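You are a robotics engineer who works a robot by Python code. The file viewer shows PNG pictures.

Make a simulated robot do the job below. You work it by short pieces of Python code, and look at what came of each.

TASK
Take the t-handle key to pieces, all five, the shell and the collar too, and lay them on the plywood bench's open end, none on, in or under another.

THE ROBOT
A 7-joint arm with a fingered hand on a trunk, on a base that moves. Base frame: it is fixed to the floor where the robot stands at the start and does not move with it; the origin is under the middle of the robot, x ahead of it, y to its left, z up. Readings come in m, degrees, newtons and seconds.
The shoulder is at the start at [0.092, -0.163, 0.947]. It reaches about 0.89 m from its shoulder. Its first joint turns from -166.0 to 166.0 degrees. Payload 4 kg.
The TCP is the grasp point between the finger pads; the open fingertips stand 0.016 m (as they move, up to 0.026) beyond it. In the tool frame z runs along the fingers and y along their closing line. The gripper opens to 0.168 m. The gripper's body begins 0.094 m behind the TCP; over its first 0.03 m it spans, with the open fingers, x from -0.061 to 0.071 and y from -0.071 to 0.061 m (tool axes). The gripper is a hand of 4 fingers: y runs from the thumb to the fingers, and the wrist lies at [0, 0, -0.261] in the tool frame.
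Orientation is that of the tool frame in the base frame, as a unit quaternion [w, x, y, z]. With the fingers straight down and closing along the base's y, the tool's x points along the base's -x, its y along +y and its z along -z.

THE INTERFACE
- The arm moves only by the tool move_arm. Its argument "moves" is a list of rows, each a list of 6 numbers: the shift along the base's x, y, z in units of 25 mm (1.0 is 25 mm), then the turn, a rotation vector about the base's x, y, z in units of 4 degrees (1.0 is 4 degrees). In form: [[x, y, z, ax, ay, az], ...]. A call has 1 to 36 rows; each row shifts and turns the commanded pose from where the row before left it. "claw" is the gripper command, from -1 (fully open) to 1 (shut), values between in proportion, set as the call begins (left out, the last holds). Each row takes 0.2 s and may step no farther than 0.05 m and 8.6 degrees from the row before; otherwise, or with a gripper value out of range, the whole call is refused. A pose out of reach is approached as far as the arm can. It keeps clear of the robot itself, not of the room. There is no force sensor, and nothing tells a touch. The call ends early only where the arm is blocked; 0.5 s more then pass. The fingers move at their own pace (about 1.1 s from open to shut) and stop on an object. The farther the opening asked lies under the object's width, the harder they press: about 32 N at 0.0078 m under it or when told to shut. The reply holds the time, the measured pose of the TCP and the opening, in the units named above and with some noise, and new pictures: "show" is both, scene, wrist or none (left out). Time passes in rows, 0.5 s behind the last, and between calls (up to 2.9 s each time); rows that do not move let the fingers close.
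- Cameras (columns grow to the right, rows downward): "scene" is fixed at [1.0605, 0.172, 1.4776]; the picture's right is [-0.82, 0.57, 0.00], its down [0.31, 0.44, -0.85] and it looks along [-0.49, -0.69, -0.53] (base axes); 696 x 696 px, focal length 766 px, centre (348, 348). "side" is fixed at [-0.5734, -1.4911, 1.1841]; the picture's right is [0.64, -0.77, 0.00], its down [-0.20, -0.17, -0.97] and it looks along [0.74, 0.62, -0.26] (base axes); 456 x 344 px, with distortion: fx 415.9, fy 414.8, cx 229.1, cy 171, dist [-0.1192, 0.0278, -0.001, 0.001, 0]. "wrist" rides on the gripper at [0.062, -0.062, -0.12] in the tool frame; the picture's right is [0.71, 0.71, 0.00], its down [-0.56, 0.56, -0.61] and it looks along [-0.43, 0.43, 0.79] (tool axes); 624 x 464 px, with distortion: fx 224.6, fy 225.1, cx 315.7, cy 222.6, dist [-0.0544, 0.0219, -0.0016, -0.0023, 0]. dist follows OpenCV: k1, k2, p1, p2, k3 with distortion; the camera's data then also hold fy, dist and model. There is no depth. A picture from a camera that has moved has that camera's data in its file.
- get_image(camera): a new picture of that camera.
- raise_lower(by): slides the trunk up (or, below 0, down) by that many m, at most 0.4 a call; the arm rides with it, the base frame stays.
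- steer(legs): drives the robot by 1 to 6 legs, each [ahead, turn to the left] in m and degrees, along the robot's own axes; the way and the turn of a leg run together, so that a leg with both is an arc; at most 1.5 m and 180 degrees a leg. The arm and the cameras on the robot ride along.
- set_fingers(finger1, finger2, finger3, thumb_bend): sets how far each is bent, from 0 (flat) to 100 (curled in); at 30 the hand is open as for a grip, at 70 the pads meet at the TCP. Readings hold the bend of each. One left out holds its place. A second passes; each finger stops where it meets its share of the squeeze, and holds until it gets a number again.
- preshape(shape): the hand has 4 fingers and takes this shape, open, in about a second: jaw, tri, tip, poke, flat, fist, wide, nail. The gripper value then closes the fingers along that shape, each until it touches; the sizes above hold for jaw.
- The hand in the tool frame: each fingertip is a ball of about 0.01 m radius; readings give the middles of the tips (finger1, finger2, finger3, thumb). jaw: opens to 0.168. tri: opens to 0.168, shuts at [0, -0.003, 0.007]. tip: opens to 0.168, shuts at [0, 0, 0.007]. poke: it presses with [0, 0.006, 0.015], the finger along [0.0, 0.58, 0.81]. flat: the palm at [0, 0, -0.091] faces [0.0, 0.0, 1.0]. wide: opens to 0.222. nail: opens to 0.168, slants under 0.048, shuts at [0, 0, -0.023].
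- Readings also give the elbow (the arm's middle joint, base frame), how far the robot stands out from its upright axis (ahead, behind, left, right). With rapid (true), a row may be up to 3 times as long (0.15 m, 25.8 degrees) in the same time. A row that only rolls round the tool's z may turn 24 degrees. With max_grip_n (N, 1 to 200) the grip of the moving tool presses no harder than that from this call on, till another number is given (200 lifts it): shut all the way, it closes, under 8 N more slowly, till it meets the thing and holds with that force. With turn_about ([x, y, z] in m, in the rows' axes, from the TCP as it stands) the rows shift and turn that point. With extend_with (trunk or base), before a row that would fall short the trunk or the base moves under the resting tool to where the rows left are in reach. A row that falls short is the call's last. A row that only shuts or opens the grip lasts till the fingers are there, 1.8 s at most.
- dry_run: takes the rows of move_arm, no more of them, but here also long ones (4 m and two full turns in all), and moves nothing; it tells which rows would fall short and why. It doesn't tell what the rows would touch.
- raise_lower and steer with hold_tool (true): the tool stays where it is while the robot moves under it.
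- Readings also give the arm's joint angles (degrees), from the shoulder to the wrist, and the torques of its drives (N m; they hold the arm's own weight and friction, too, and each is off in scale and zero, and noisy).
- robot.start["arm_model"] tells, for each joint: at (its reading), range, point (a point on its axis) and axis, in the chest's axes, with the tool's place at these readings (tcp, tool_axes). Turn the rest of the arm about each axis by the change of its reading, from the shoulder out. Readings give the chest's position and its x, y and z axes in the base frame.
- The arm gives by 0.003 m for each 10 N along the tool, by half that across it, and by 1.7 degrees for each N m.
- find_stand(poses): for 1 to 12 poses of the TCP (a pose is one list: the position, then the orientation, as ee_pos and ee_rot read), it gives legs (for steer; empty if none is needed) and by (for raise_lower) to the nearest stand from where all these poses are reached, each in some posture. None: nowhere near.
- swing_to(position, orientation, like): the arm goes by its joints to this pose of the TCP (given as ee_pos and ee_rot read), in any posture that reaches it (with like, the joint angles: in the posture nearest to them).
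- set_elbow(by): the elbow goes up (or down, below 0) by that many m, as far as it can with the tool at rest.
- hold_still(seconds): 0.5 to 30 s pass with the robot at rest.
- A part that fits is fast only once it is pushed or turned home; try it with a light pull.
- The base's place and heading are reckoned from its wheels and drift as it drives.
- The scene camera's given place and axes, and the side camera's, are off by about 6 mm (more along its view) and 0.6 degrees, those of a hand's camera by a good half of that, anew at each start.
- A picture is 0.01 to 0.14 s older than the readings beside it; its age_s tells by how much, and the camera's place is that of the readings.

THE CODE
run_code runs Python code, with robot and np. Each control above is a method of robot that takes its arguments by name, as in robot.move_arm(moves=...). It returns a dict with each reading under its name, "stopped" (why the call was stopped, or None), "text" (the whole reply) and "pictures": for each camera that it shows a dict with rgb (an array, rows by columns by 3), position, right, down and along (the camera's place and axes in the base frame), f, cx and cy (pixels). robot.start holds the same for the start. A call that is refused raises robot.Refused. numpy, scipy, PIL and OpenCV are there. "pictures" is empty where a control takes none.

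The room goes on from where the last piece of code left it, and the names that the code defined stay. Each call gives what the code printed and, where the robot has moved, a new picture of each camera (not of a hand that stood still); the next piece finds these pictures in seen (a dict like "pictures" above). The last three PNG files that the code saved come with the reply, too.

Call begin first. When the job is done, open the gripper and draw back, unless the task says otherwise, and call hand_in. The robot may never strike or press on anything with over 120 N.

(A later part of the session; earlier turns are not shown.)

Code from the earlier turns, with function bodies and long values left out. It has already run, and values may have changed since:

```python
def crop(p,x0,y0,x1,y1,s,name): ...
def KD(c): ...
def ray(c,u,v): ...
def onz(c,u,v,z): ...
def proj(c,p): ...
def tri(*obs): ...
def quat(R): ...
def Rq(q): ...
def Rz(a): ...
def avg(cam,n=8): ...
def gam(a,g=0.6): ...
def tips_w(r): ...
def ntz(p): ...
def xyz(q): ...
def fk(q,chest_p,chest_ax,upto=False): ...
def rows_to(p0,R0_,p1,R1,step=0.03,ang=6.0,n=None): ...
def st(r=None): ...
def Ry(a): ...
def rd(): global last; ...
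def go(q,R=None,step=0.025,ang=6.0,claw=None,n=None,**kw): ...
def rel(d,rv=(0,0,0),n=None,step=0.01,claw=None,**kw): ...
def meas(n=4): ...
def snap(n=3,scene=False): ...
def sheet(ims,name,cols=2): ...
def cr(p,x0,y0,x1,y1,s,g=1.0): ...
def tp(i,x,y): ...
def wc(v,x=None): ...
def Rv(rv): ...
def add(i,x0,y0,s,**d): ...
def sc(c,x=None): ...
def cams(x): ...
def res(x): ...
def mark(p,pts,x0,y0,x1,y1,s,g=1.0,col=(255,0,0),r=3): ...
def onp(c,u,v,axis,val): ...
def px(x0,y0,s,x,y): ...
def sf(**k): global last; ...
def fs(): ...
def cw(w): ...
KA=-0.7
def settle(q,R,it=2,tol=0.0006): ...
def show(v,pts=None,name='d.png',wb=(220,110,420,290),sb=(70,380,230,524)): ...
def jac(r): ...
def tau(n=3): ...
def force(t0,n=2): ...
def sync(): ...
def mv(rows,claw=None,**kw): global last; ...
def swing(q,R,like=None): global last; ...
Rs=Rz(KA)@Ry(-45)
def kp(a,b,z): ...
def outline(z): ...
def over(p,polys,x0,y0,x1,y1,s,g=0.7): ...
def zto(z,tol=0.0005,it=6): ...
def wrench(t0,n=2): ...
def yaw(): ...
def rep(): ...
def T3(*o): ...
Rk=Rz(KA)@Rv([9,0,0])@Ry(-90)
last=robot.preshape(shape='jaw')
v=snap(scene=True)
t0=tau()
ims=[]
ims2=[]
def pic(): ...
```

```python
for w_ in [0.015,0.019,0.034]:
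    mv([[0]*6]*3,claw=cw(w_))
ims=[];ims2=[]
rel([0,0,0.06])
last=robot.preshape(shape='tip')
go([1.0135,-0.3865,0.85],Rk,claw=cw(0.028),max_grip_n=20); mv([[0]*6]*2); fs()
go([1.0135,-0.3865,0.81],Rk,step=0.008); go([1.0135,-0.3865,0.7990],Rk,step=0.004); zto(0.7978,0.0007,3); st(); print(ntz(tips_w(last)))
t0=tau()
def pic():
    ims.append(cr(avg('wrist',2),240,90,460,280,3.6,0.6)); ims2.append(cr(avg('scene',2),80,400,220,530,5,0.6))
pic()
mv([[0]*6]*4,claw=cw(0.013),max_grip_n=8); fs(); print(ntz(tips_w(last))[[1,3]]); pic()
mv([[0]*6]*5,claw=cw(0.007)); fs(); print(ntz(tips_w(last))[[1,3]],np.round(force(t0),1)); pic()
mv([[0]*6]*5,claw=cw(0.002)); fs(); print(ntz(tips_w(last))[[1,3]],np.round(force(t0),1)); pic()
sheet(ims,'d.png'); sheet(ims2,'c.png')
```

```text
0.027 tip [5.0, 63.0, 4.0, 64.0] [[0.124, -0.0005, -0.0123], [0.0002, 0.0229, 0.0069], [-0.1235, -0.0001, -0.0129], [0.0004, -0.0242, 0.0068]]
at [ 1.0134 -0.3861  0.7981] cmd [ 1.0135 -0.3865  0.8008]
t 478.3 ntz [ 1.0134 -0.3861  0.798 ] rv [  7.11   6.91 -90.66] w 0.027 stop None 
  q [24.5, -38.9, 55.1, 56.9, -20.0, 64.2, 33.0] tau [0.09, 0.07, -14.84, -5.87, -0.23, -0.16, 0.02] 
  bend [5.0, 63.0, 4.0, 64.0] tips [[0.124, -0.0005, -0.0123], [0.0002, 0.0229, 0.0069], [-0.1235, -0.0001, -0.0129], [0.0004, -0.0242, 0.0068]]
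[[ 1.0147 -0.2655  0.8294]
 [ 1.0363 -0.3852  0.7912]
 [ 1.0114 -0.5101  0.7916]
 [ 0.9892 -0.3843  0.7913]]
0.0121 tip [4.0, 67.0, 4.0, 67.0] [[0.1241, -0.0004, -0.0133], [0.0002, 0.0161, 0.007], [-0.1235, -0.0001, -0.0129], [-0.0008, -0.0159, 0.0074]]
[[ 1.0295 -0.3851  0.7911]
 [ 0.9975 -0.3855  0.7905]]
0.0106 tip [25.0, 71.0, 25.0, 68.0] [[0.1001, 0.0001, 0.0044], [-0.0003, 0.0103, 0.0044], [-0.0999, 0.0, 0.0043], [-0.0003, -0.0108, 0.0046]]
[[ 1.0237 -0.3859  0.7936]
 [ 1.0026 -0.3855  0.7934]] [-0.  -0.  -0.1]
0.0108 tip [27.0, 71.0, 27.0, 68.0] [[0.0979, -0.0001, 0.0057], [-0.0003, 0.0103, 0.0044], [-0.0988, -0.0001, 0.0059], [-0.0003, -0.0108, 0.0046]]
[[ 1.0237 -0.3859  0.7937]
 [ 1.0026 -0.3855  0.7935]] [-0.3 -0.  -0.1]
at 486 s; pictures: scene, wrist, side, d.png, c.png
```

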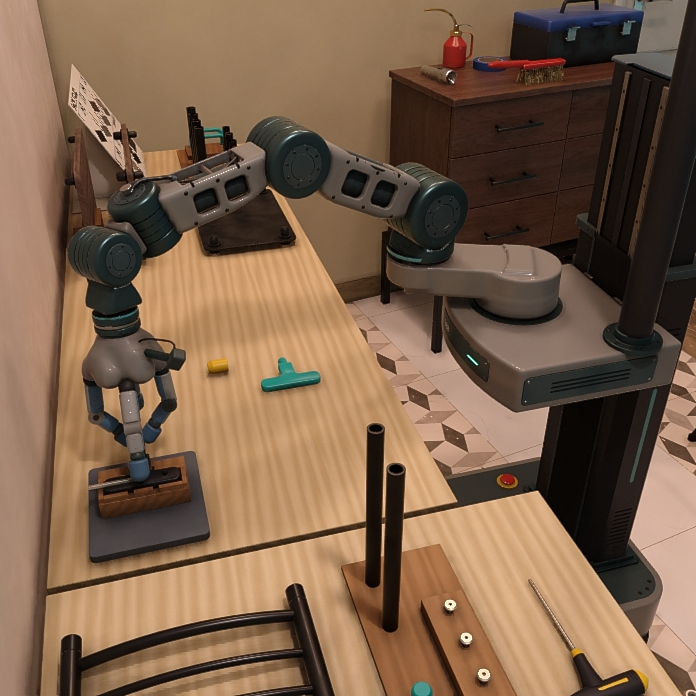

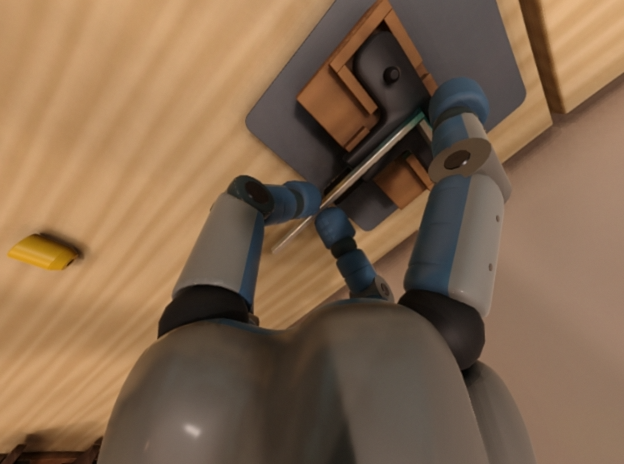

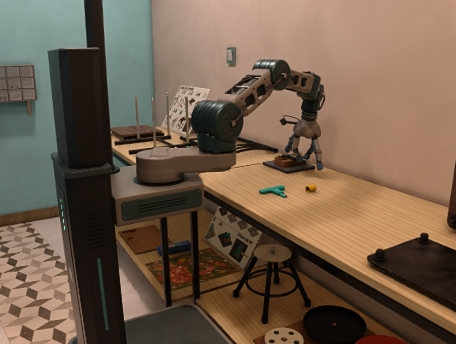

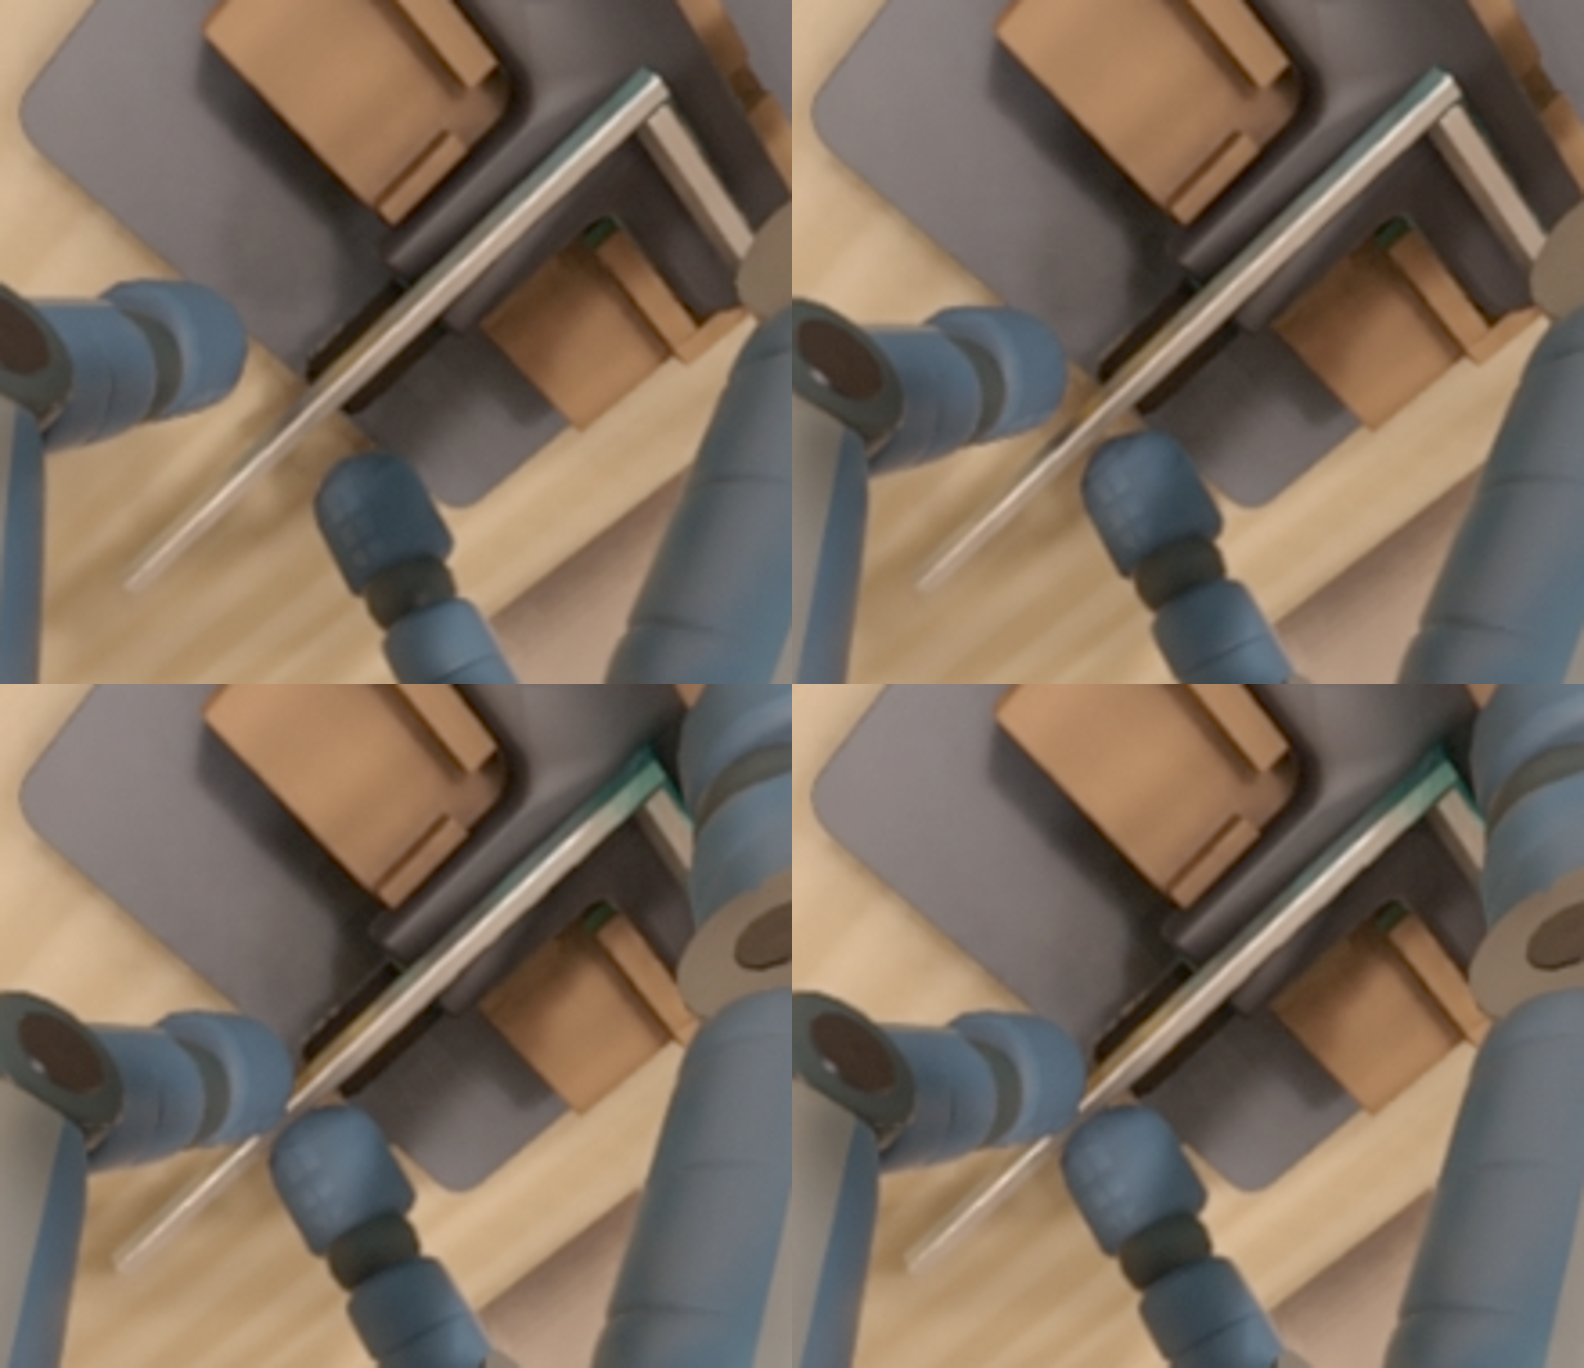

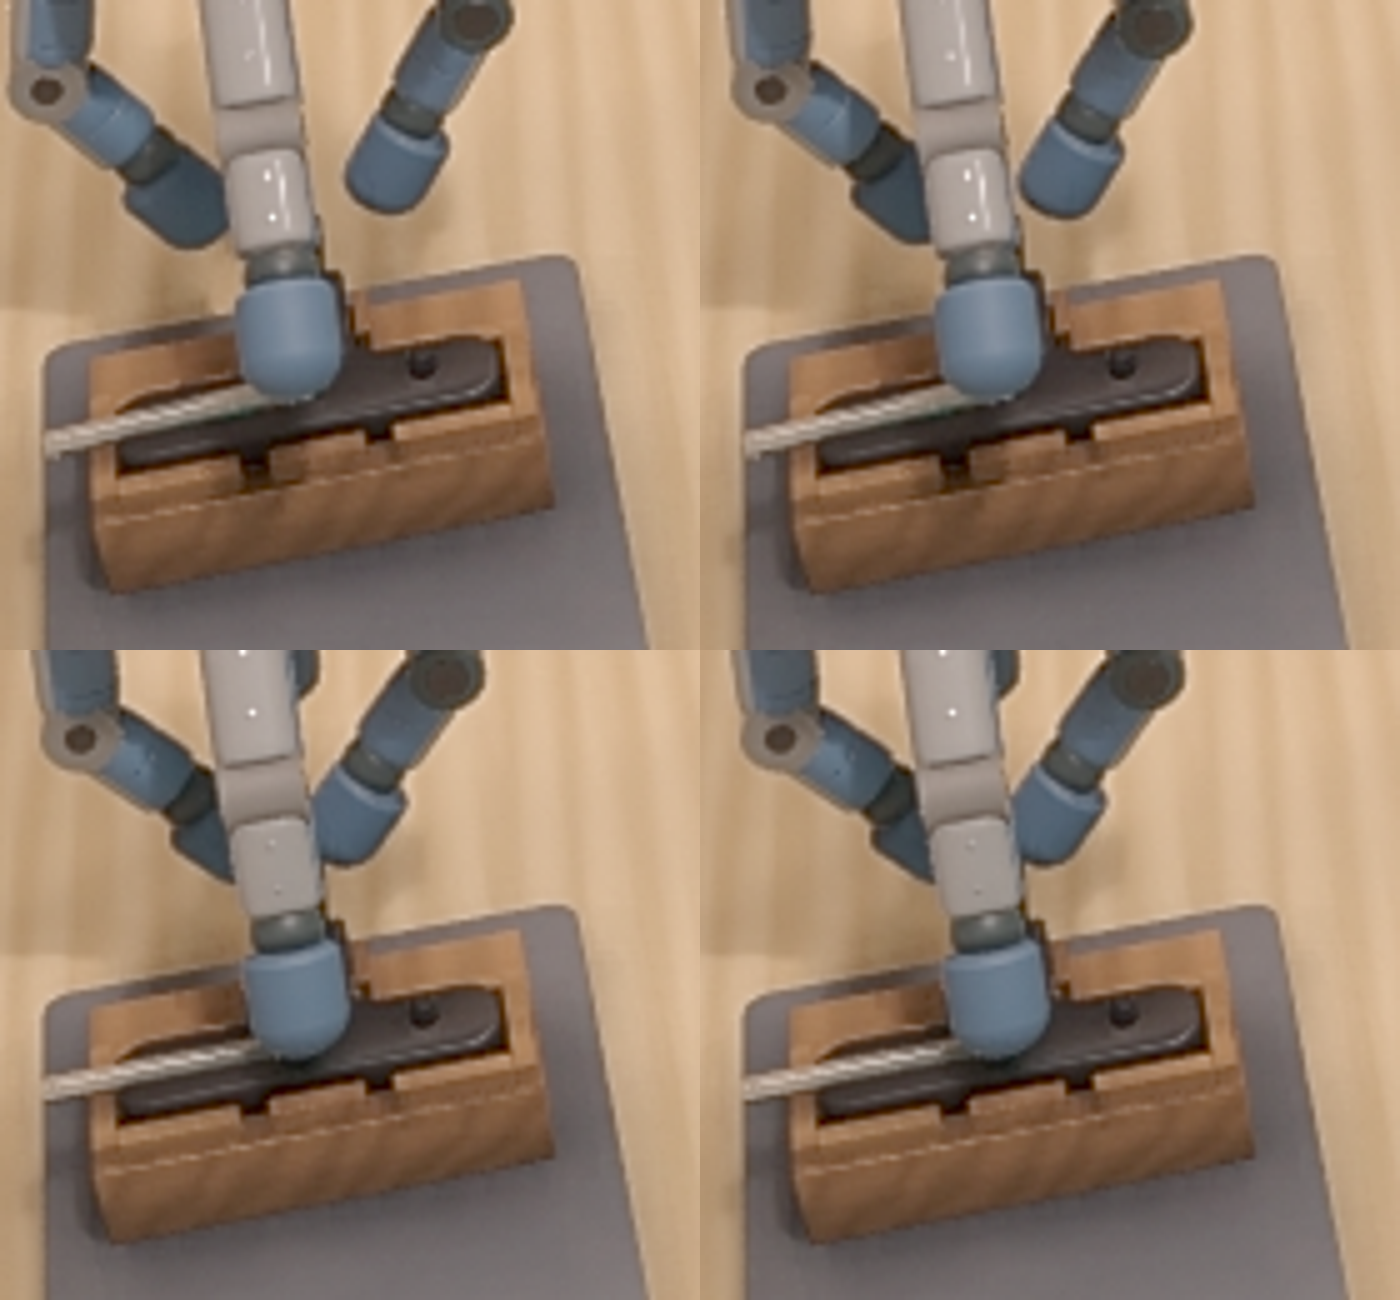

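```python
ims=[];ims2=[]
mv([[0]*6]*4,max_grip_n=15); fs(); pic()
for d in [0.003,0.003,0.004]:
    rel([0,0,d],n=2); F=force(t0); print(ntz(last['ee_pos']),np.round(F,1)); fs(); pic()
sheet(ims,'d.png'); sheet(ims2,'c.png')
```

```text
0.0024 tip [10.0, 71.0, 10.0, 69.0] [[0.1201, 0.0002, -0.008], [-0.0001, 0.0072, 0.0056], [-0.1178, -0.0003, -0.0083], [0.0005, -0.0099, 0.0061]]
[ 1.0118 -0.3877  0.8017] [-0.2  0.1 -0.5]
0.0001 tip [25.0, 72.0, 24.0, 70.0] [[0.0997, 0.0001, 0.0041], [-0.0002, 0.004, 0.005], [-0.1014, 0.0008, 0.0035], [0.0002, -0.0063, 0.005]]
[ 1.0129 -0.3882  0.8049] [-0.   0.1 -0.3]
0.0001 tip [27.0, 72.0, 27.0, 71.0] [[0.0967, -0.0002, 0.0057], [-0.0002, 0.004, 0.005], [-0.0977, 0.0001, 0.0053], [0.0002, -0.0063, 0.005]]
[ 1.0129 -0.3878  0.8085] [0.  0.1 0. ]
0.0001 tip [27.0, 72.0, 27.0, 71.0] [[0.0967, -0.0002, 0.0057], [-0.0002, 0.004, 0.005], [-0.0977, 0.0001, 0.0053], [0.0002, -0.0063, 0.005]]
at 493 s; pictures: scene, wrist, side, d.png, c.png
```

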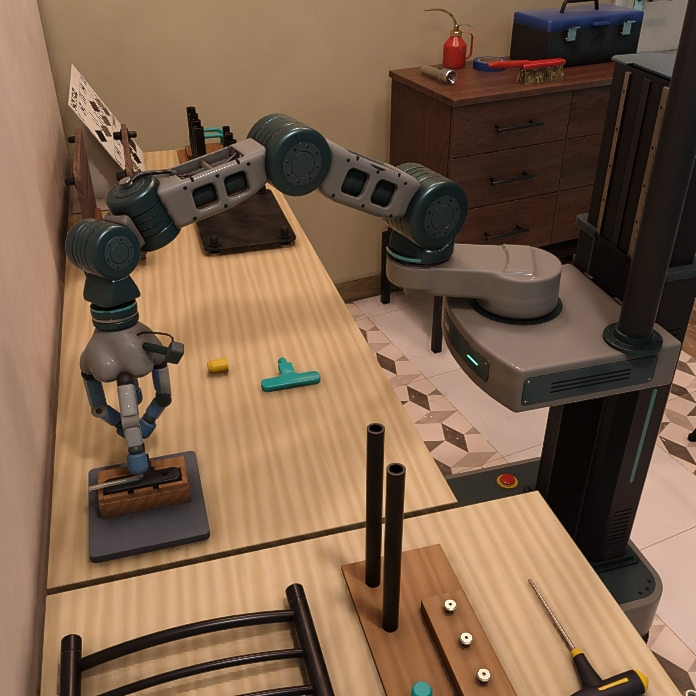

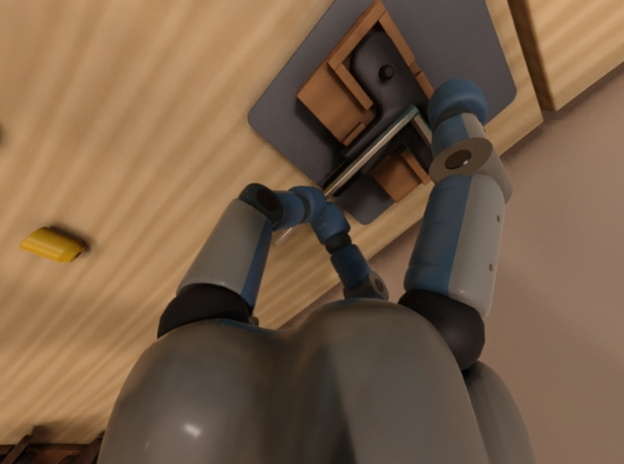

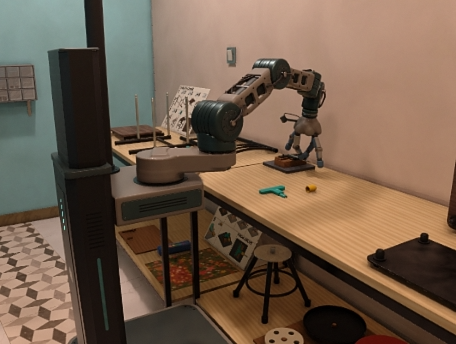

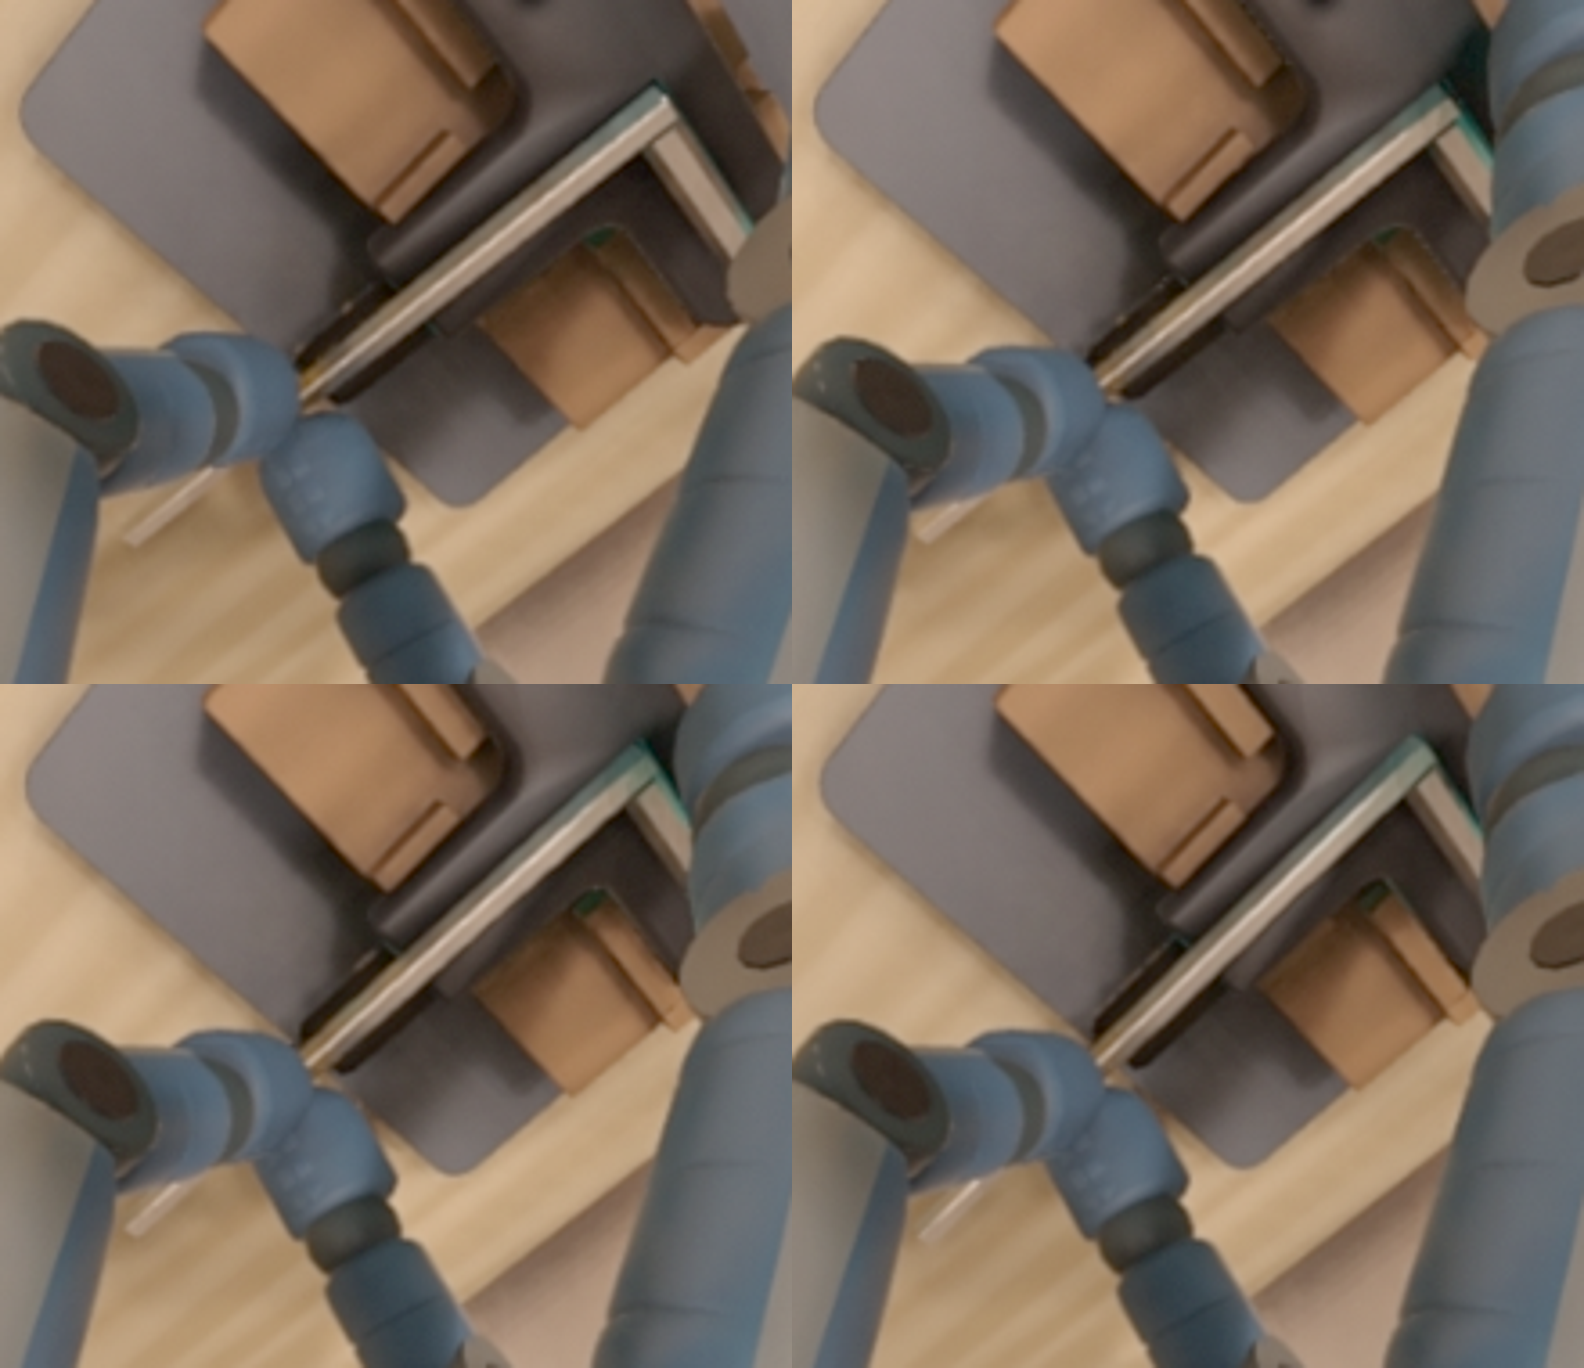

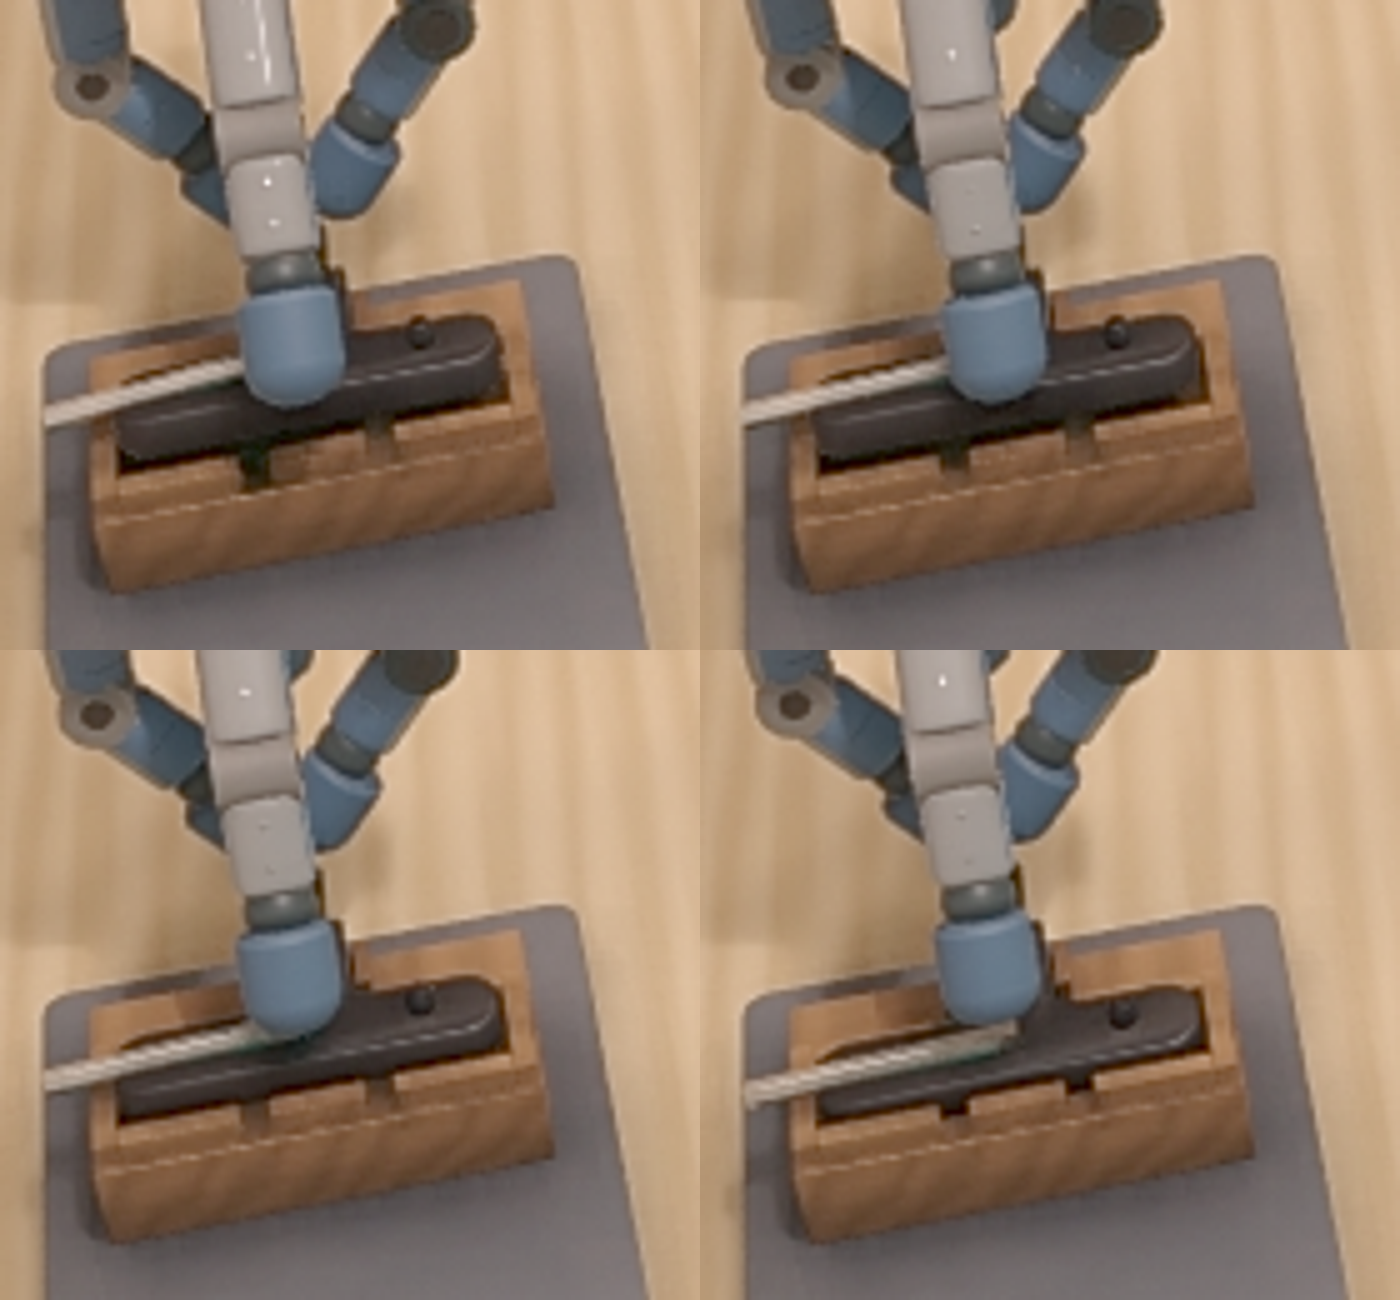

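```python
mv([[0]*6]*4,claw=cw(0.028),max_grip_n=10); fs()
Rk=Rz(KA)@Rv([12,0,0])@Ry(-90)
go([1.013,-0.389,0.806],Rk,step=0.004,ang=1.5); go([1.013,-0.389,0.7975],Rk,step=0.004); zto(0.7955,0.0007,3); st(); print(ntz(tips_w(last)))
t0=tau(); ims=[];ims2=[]
mv([[0]*6]*4,claw=cw(0.015)); fs(); print(ntz(tips_w(last))[[1,3]]); pic()
mv([[0]*6]*6,claw=cw(0.002)); fs(); print(ntz(tips_w(last))[[1,3]],np.round(force(t0),1)); pic()
sheet(ims,'d.png'); sheet(ims2,'c.png')
crop(gam(avg('wrist',6)['rgb'],0.6),280,170,370,250,12,'a.png')
```

```text
0.0278 tip [4.0, 64.0, 5.0, 64.0] [[0.1236, 0.0003, -0.0129], [-0.0006, 0.0234, 0.0072], [-0.1244, 0.0002, -0.0114], [0.0006, -0.0229, 0.0065]]
at [ 1.0116 -0.3918  0.7969] cmd [ 1.013 -0.389  0.798]
t 500.2 ntz [ 1.012  -0.3909  0.7957] rv [  9.31   9.24 -90.63] w 0.0278 stop None 
  q [24.7, -36.6, 55.2, 58.0, -25.3, 62.1, 35.0] tau [0.12, -0.12, -14.6, -5.76, -0.22, -0.34, -0.03] 
  bend [4.0, 64.0, 5.0, 64.0] tips [[0.1236, 0.0003, -0.0129], [-0.0006, 0.0234, 0.0072], [-0.1244, 0.0002, -0.0114], [0.0006, -0.0229, 0.0065]]
[[ 1.0144 -0.2726  0.8336]
 [ 1.0354 -0.3905  0.7885]
 [ 1.0101 -0.515   0.7815]
 [ 0.9891 -0.3886  0.7895]]
0.0143 tip [4.0, 66.0, 4.0, 67.0] [[0.1236, 0.0003, -0.0129], [-0.0007, 0.0165, 0.0071], [-0.1239, -0.0001, -0.0128], [-0.0006, -0.0182, 0.007]]
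[[ 1.0286 -0.3906  0.7887]
 [ 0.9939 -0.3899  0.7888]]
0.0 tip [14.0, 73.0, 14.0, 70.0] [[0.1139, 0.0004, -0.0047], [0.0, 0.003, 0.0045], [-0.1141, 0.0011, -0.0035], [-0.0006, -0.0044, 0.0052]]
[[ 1.0152 -0.3901  0.7913]
 [ 1.0077 -0.3905  0.7905]] [-0.   0.   0.3]
at 507 s; pictures: scene, wrist, side, d.png, c.png, a.png
```

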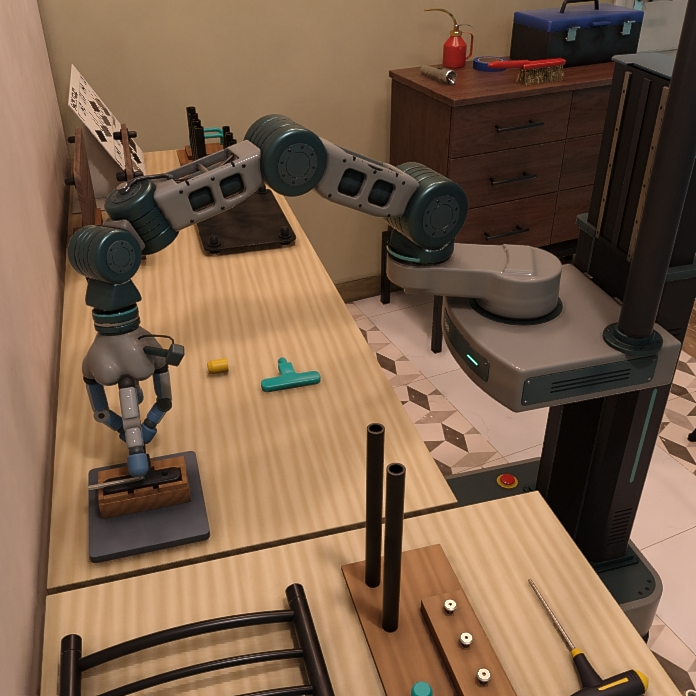

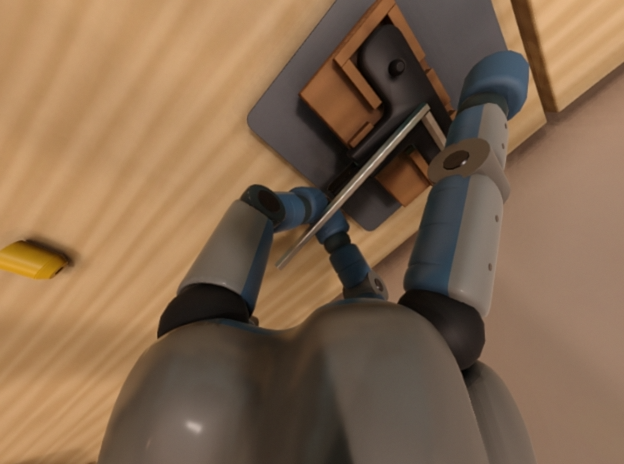

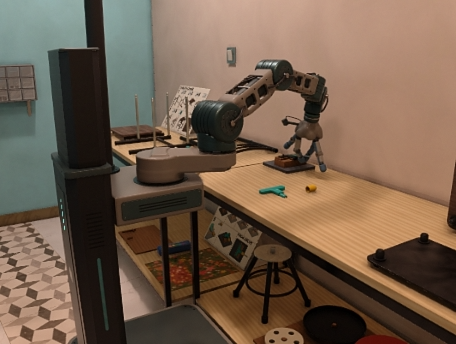

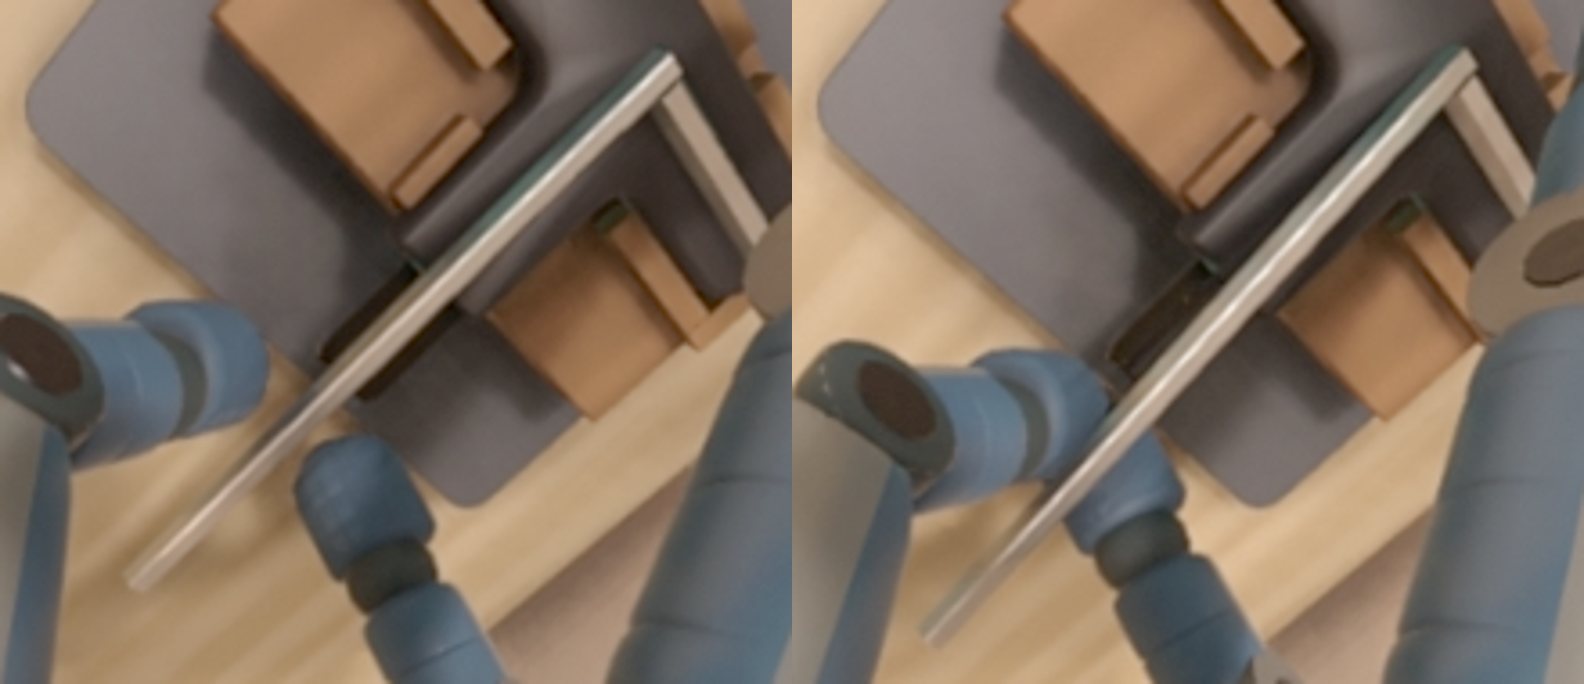

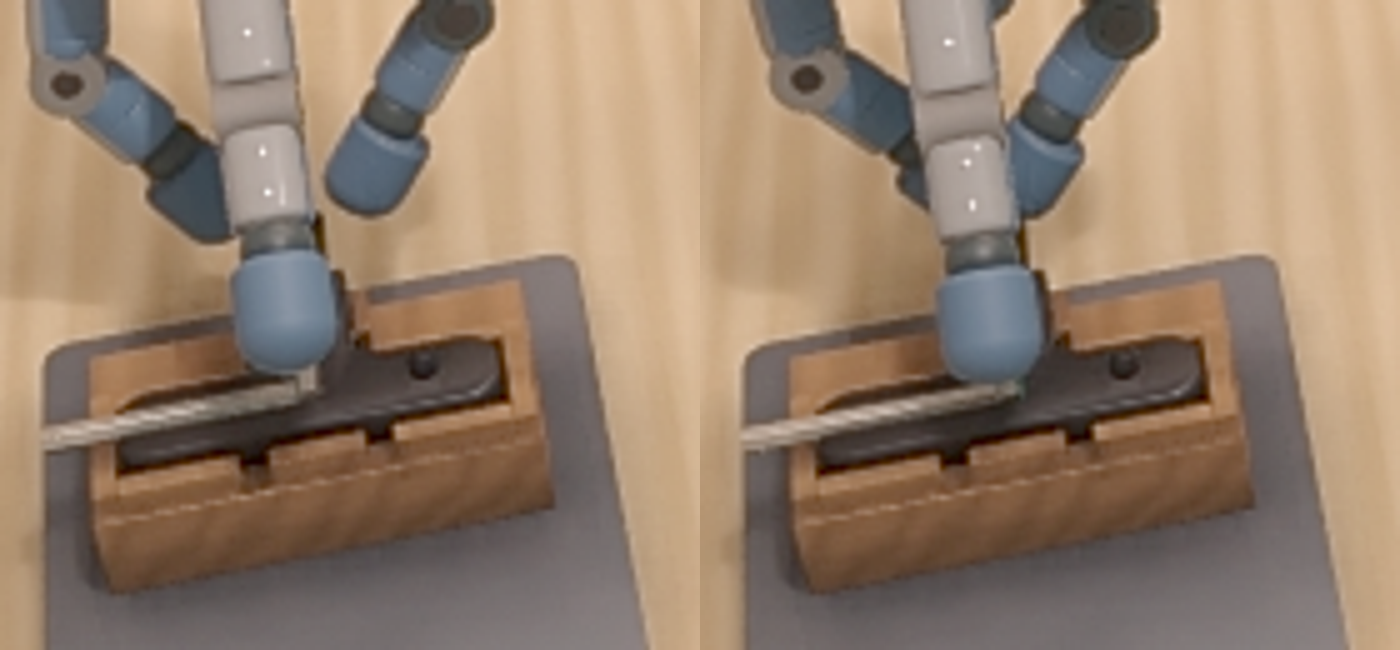

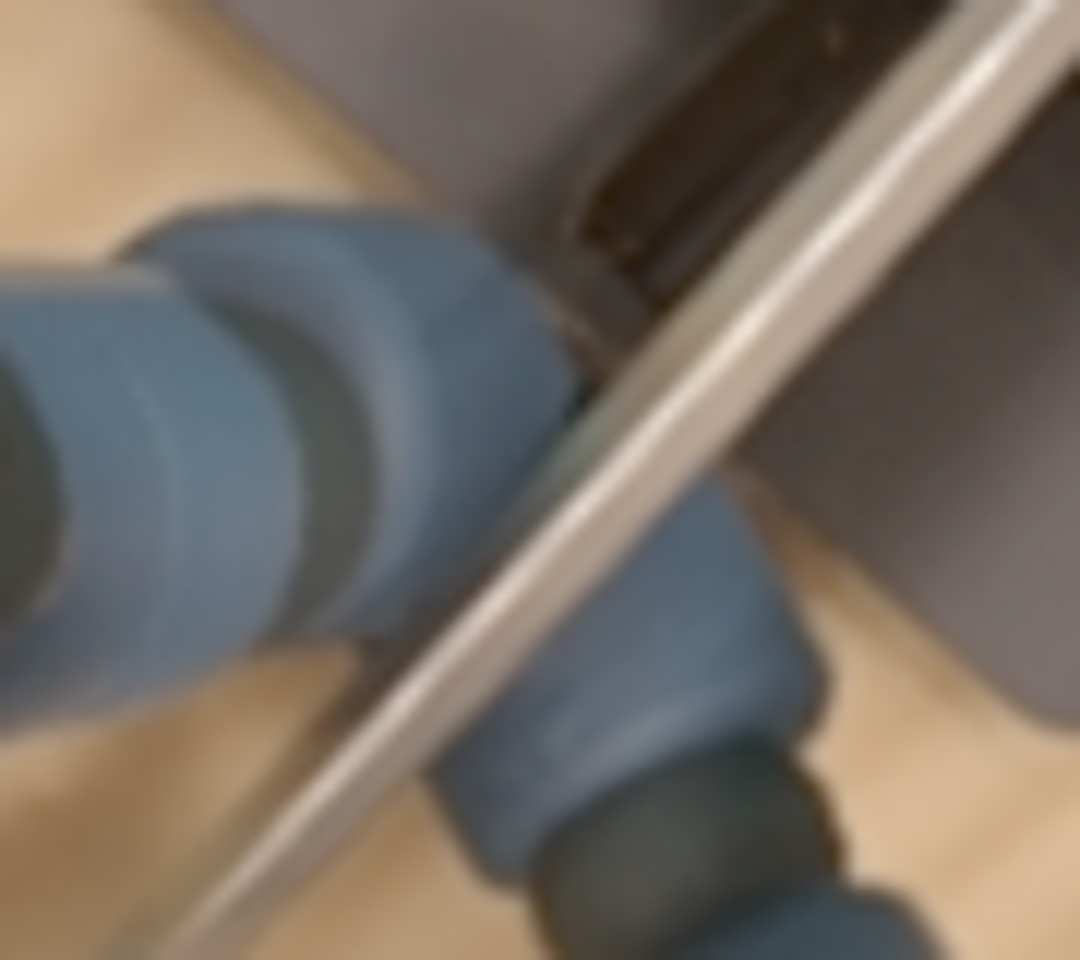

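```python
ims=[];ims2=[]
rel([0.0012,0,-0.003],n=3)
mv([[0]*6]*4,claw=cw(0.008),max_grip_n=8); fs()
mv([[0]*6]*4,claw=cw(0.02)); fs(); pic()
rel([0,0.002,0.004],n=3); zto(0.7975,0.0005,4); st(); t0=tau()
mv([[0]*6]*4,claw=cw(0.013)); fs(); print(ntz(tips_w(last))[[1,3]]); pic()
mv([[0]*6]*6,claw=cw(0.007)); fs(); print(ntz(tips_w(last))[[1,3]],np.round(force(t0),1)); pic()
sheet(ims,'d.png'); sheet(ims2,'c.png')
crop(gam(avg('wrist',6)['rgb'],0.6),280,170,370,250,12,'a.png')
```

```text
0.007 tip [4.0, 68.0, 5.0, 68.0] [[0.1243, -0.0001, -0.0129], [0.0001, 0.0128, 0.0068], [-0.1243, -0.0004, -0.0124], [0.0004, -0.0131, 0.0071]]
0.0188 tip [4.0, 65.0, 5.0, 65.0] [[0.1243, -0.0001, -0.0129], [0.0004, 0.0189, 0.0062], [-0.1243, -0.0004, -0.0124], [-0.0002, -0.0188, 0.0061]]
at [ 1.0137 -0.3893  0.7958] cmd [ 1.0142 -0.387   0.7998]
t 517.2 ntz [ 1.0138 -0.3878  0.797 ] rv [  9.3    9.23 -90.47] w 0.0188 stop None 
  q [23.9, -35.8, 55.2, 57.6, -25.6, 62.5, 35.4] tau [-0.24, 0.63, -14.77, -5.96, -0.36, -0.07, 0.02] 
  bend [4.0, 65.0, 5.0, 65.0] tips [[0.1243, -0.0001, -0.0129], [0.0004, 0.0189, 0.0062], [-0.1243, -0.0004, -0.0124], [-0.0002, -0.0188, 0.0061]]
0.017 tip [25.0, 71.0, 26.0, 66.0] [[0.0993, -0.0002, 0.0044], [0.0002, 0.009, 0.0016], [-0.0987, 0.0, 0.0046], [-0.0005, -0.0123, 0.0036]]
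[[ 1.0227 -0.3875  0.7956]
 [ 1.0014 -0.3875  0.7935]]
0.0101 tip [19.0, 71.0, 20.0, 68.0] [[0.1073, 0.0003, 0.0], [-0.0001, 0.0077, 0.0039], [-0.1072, 0.0, 0.0001], [0.0005, -0.011, 0.0046]]
[[ 1.0214 -0.3873  0.7933]
 [ 1.0027 -0.3863  0.7927]] [ 0.2  0.3 -0.3]
at 523 s; pictures: scene, wrist, side, d.png, c.png, a.png
```

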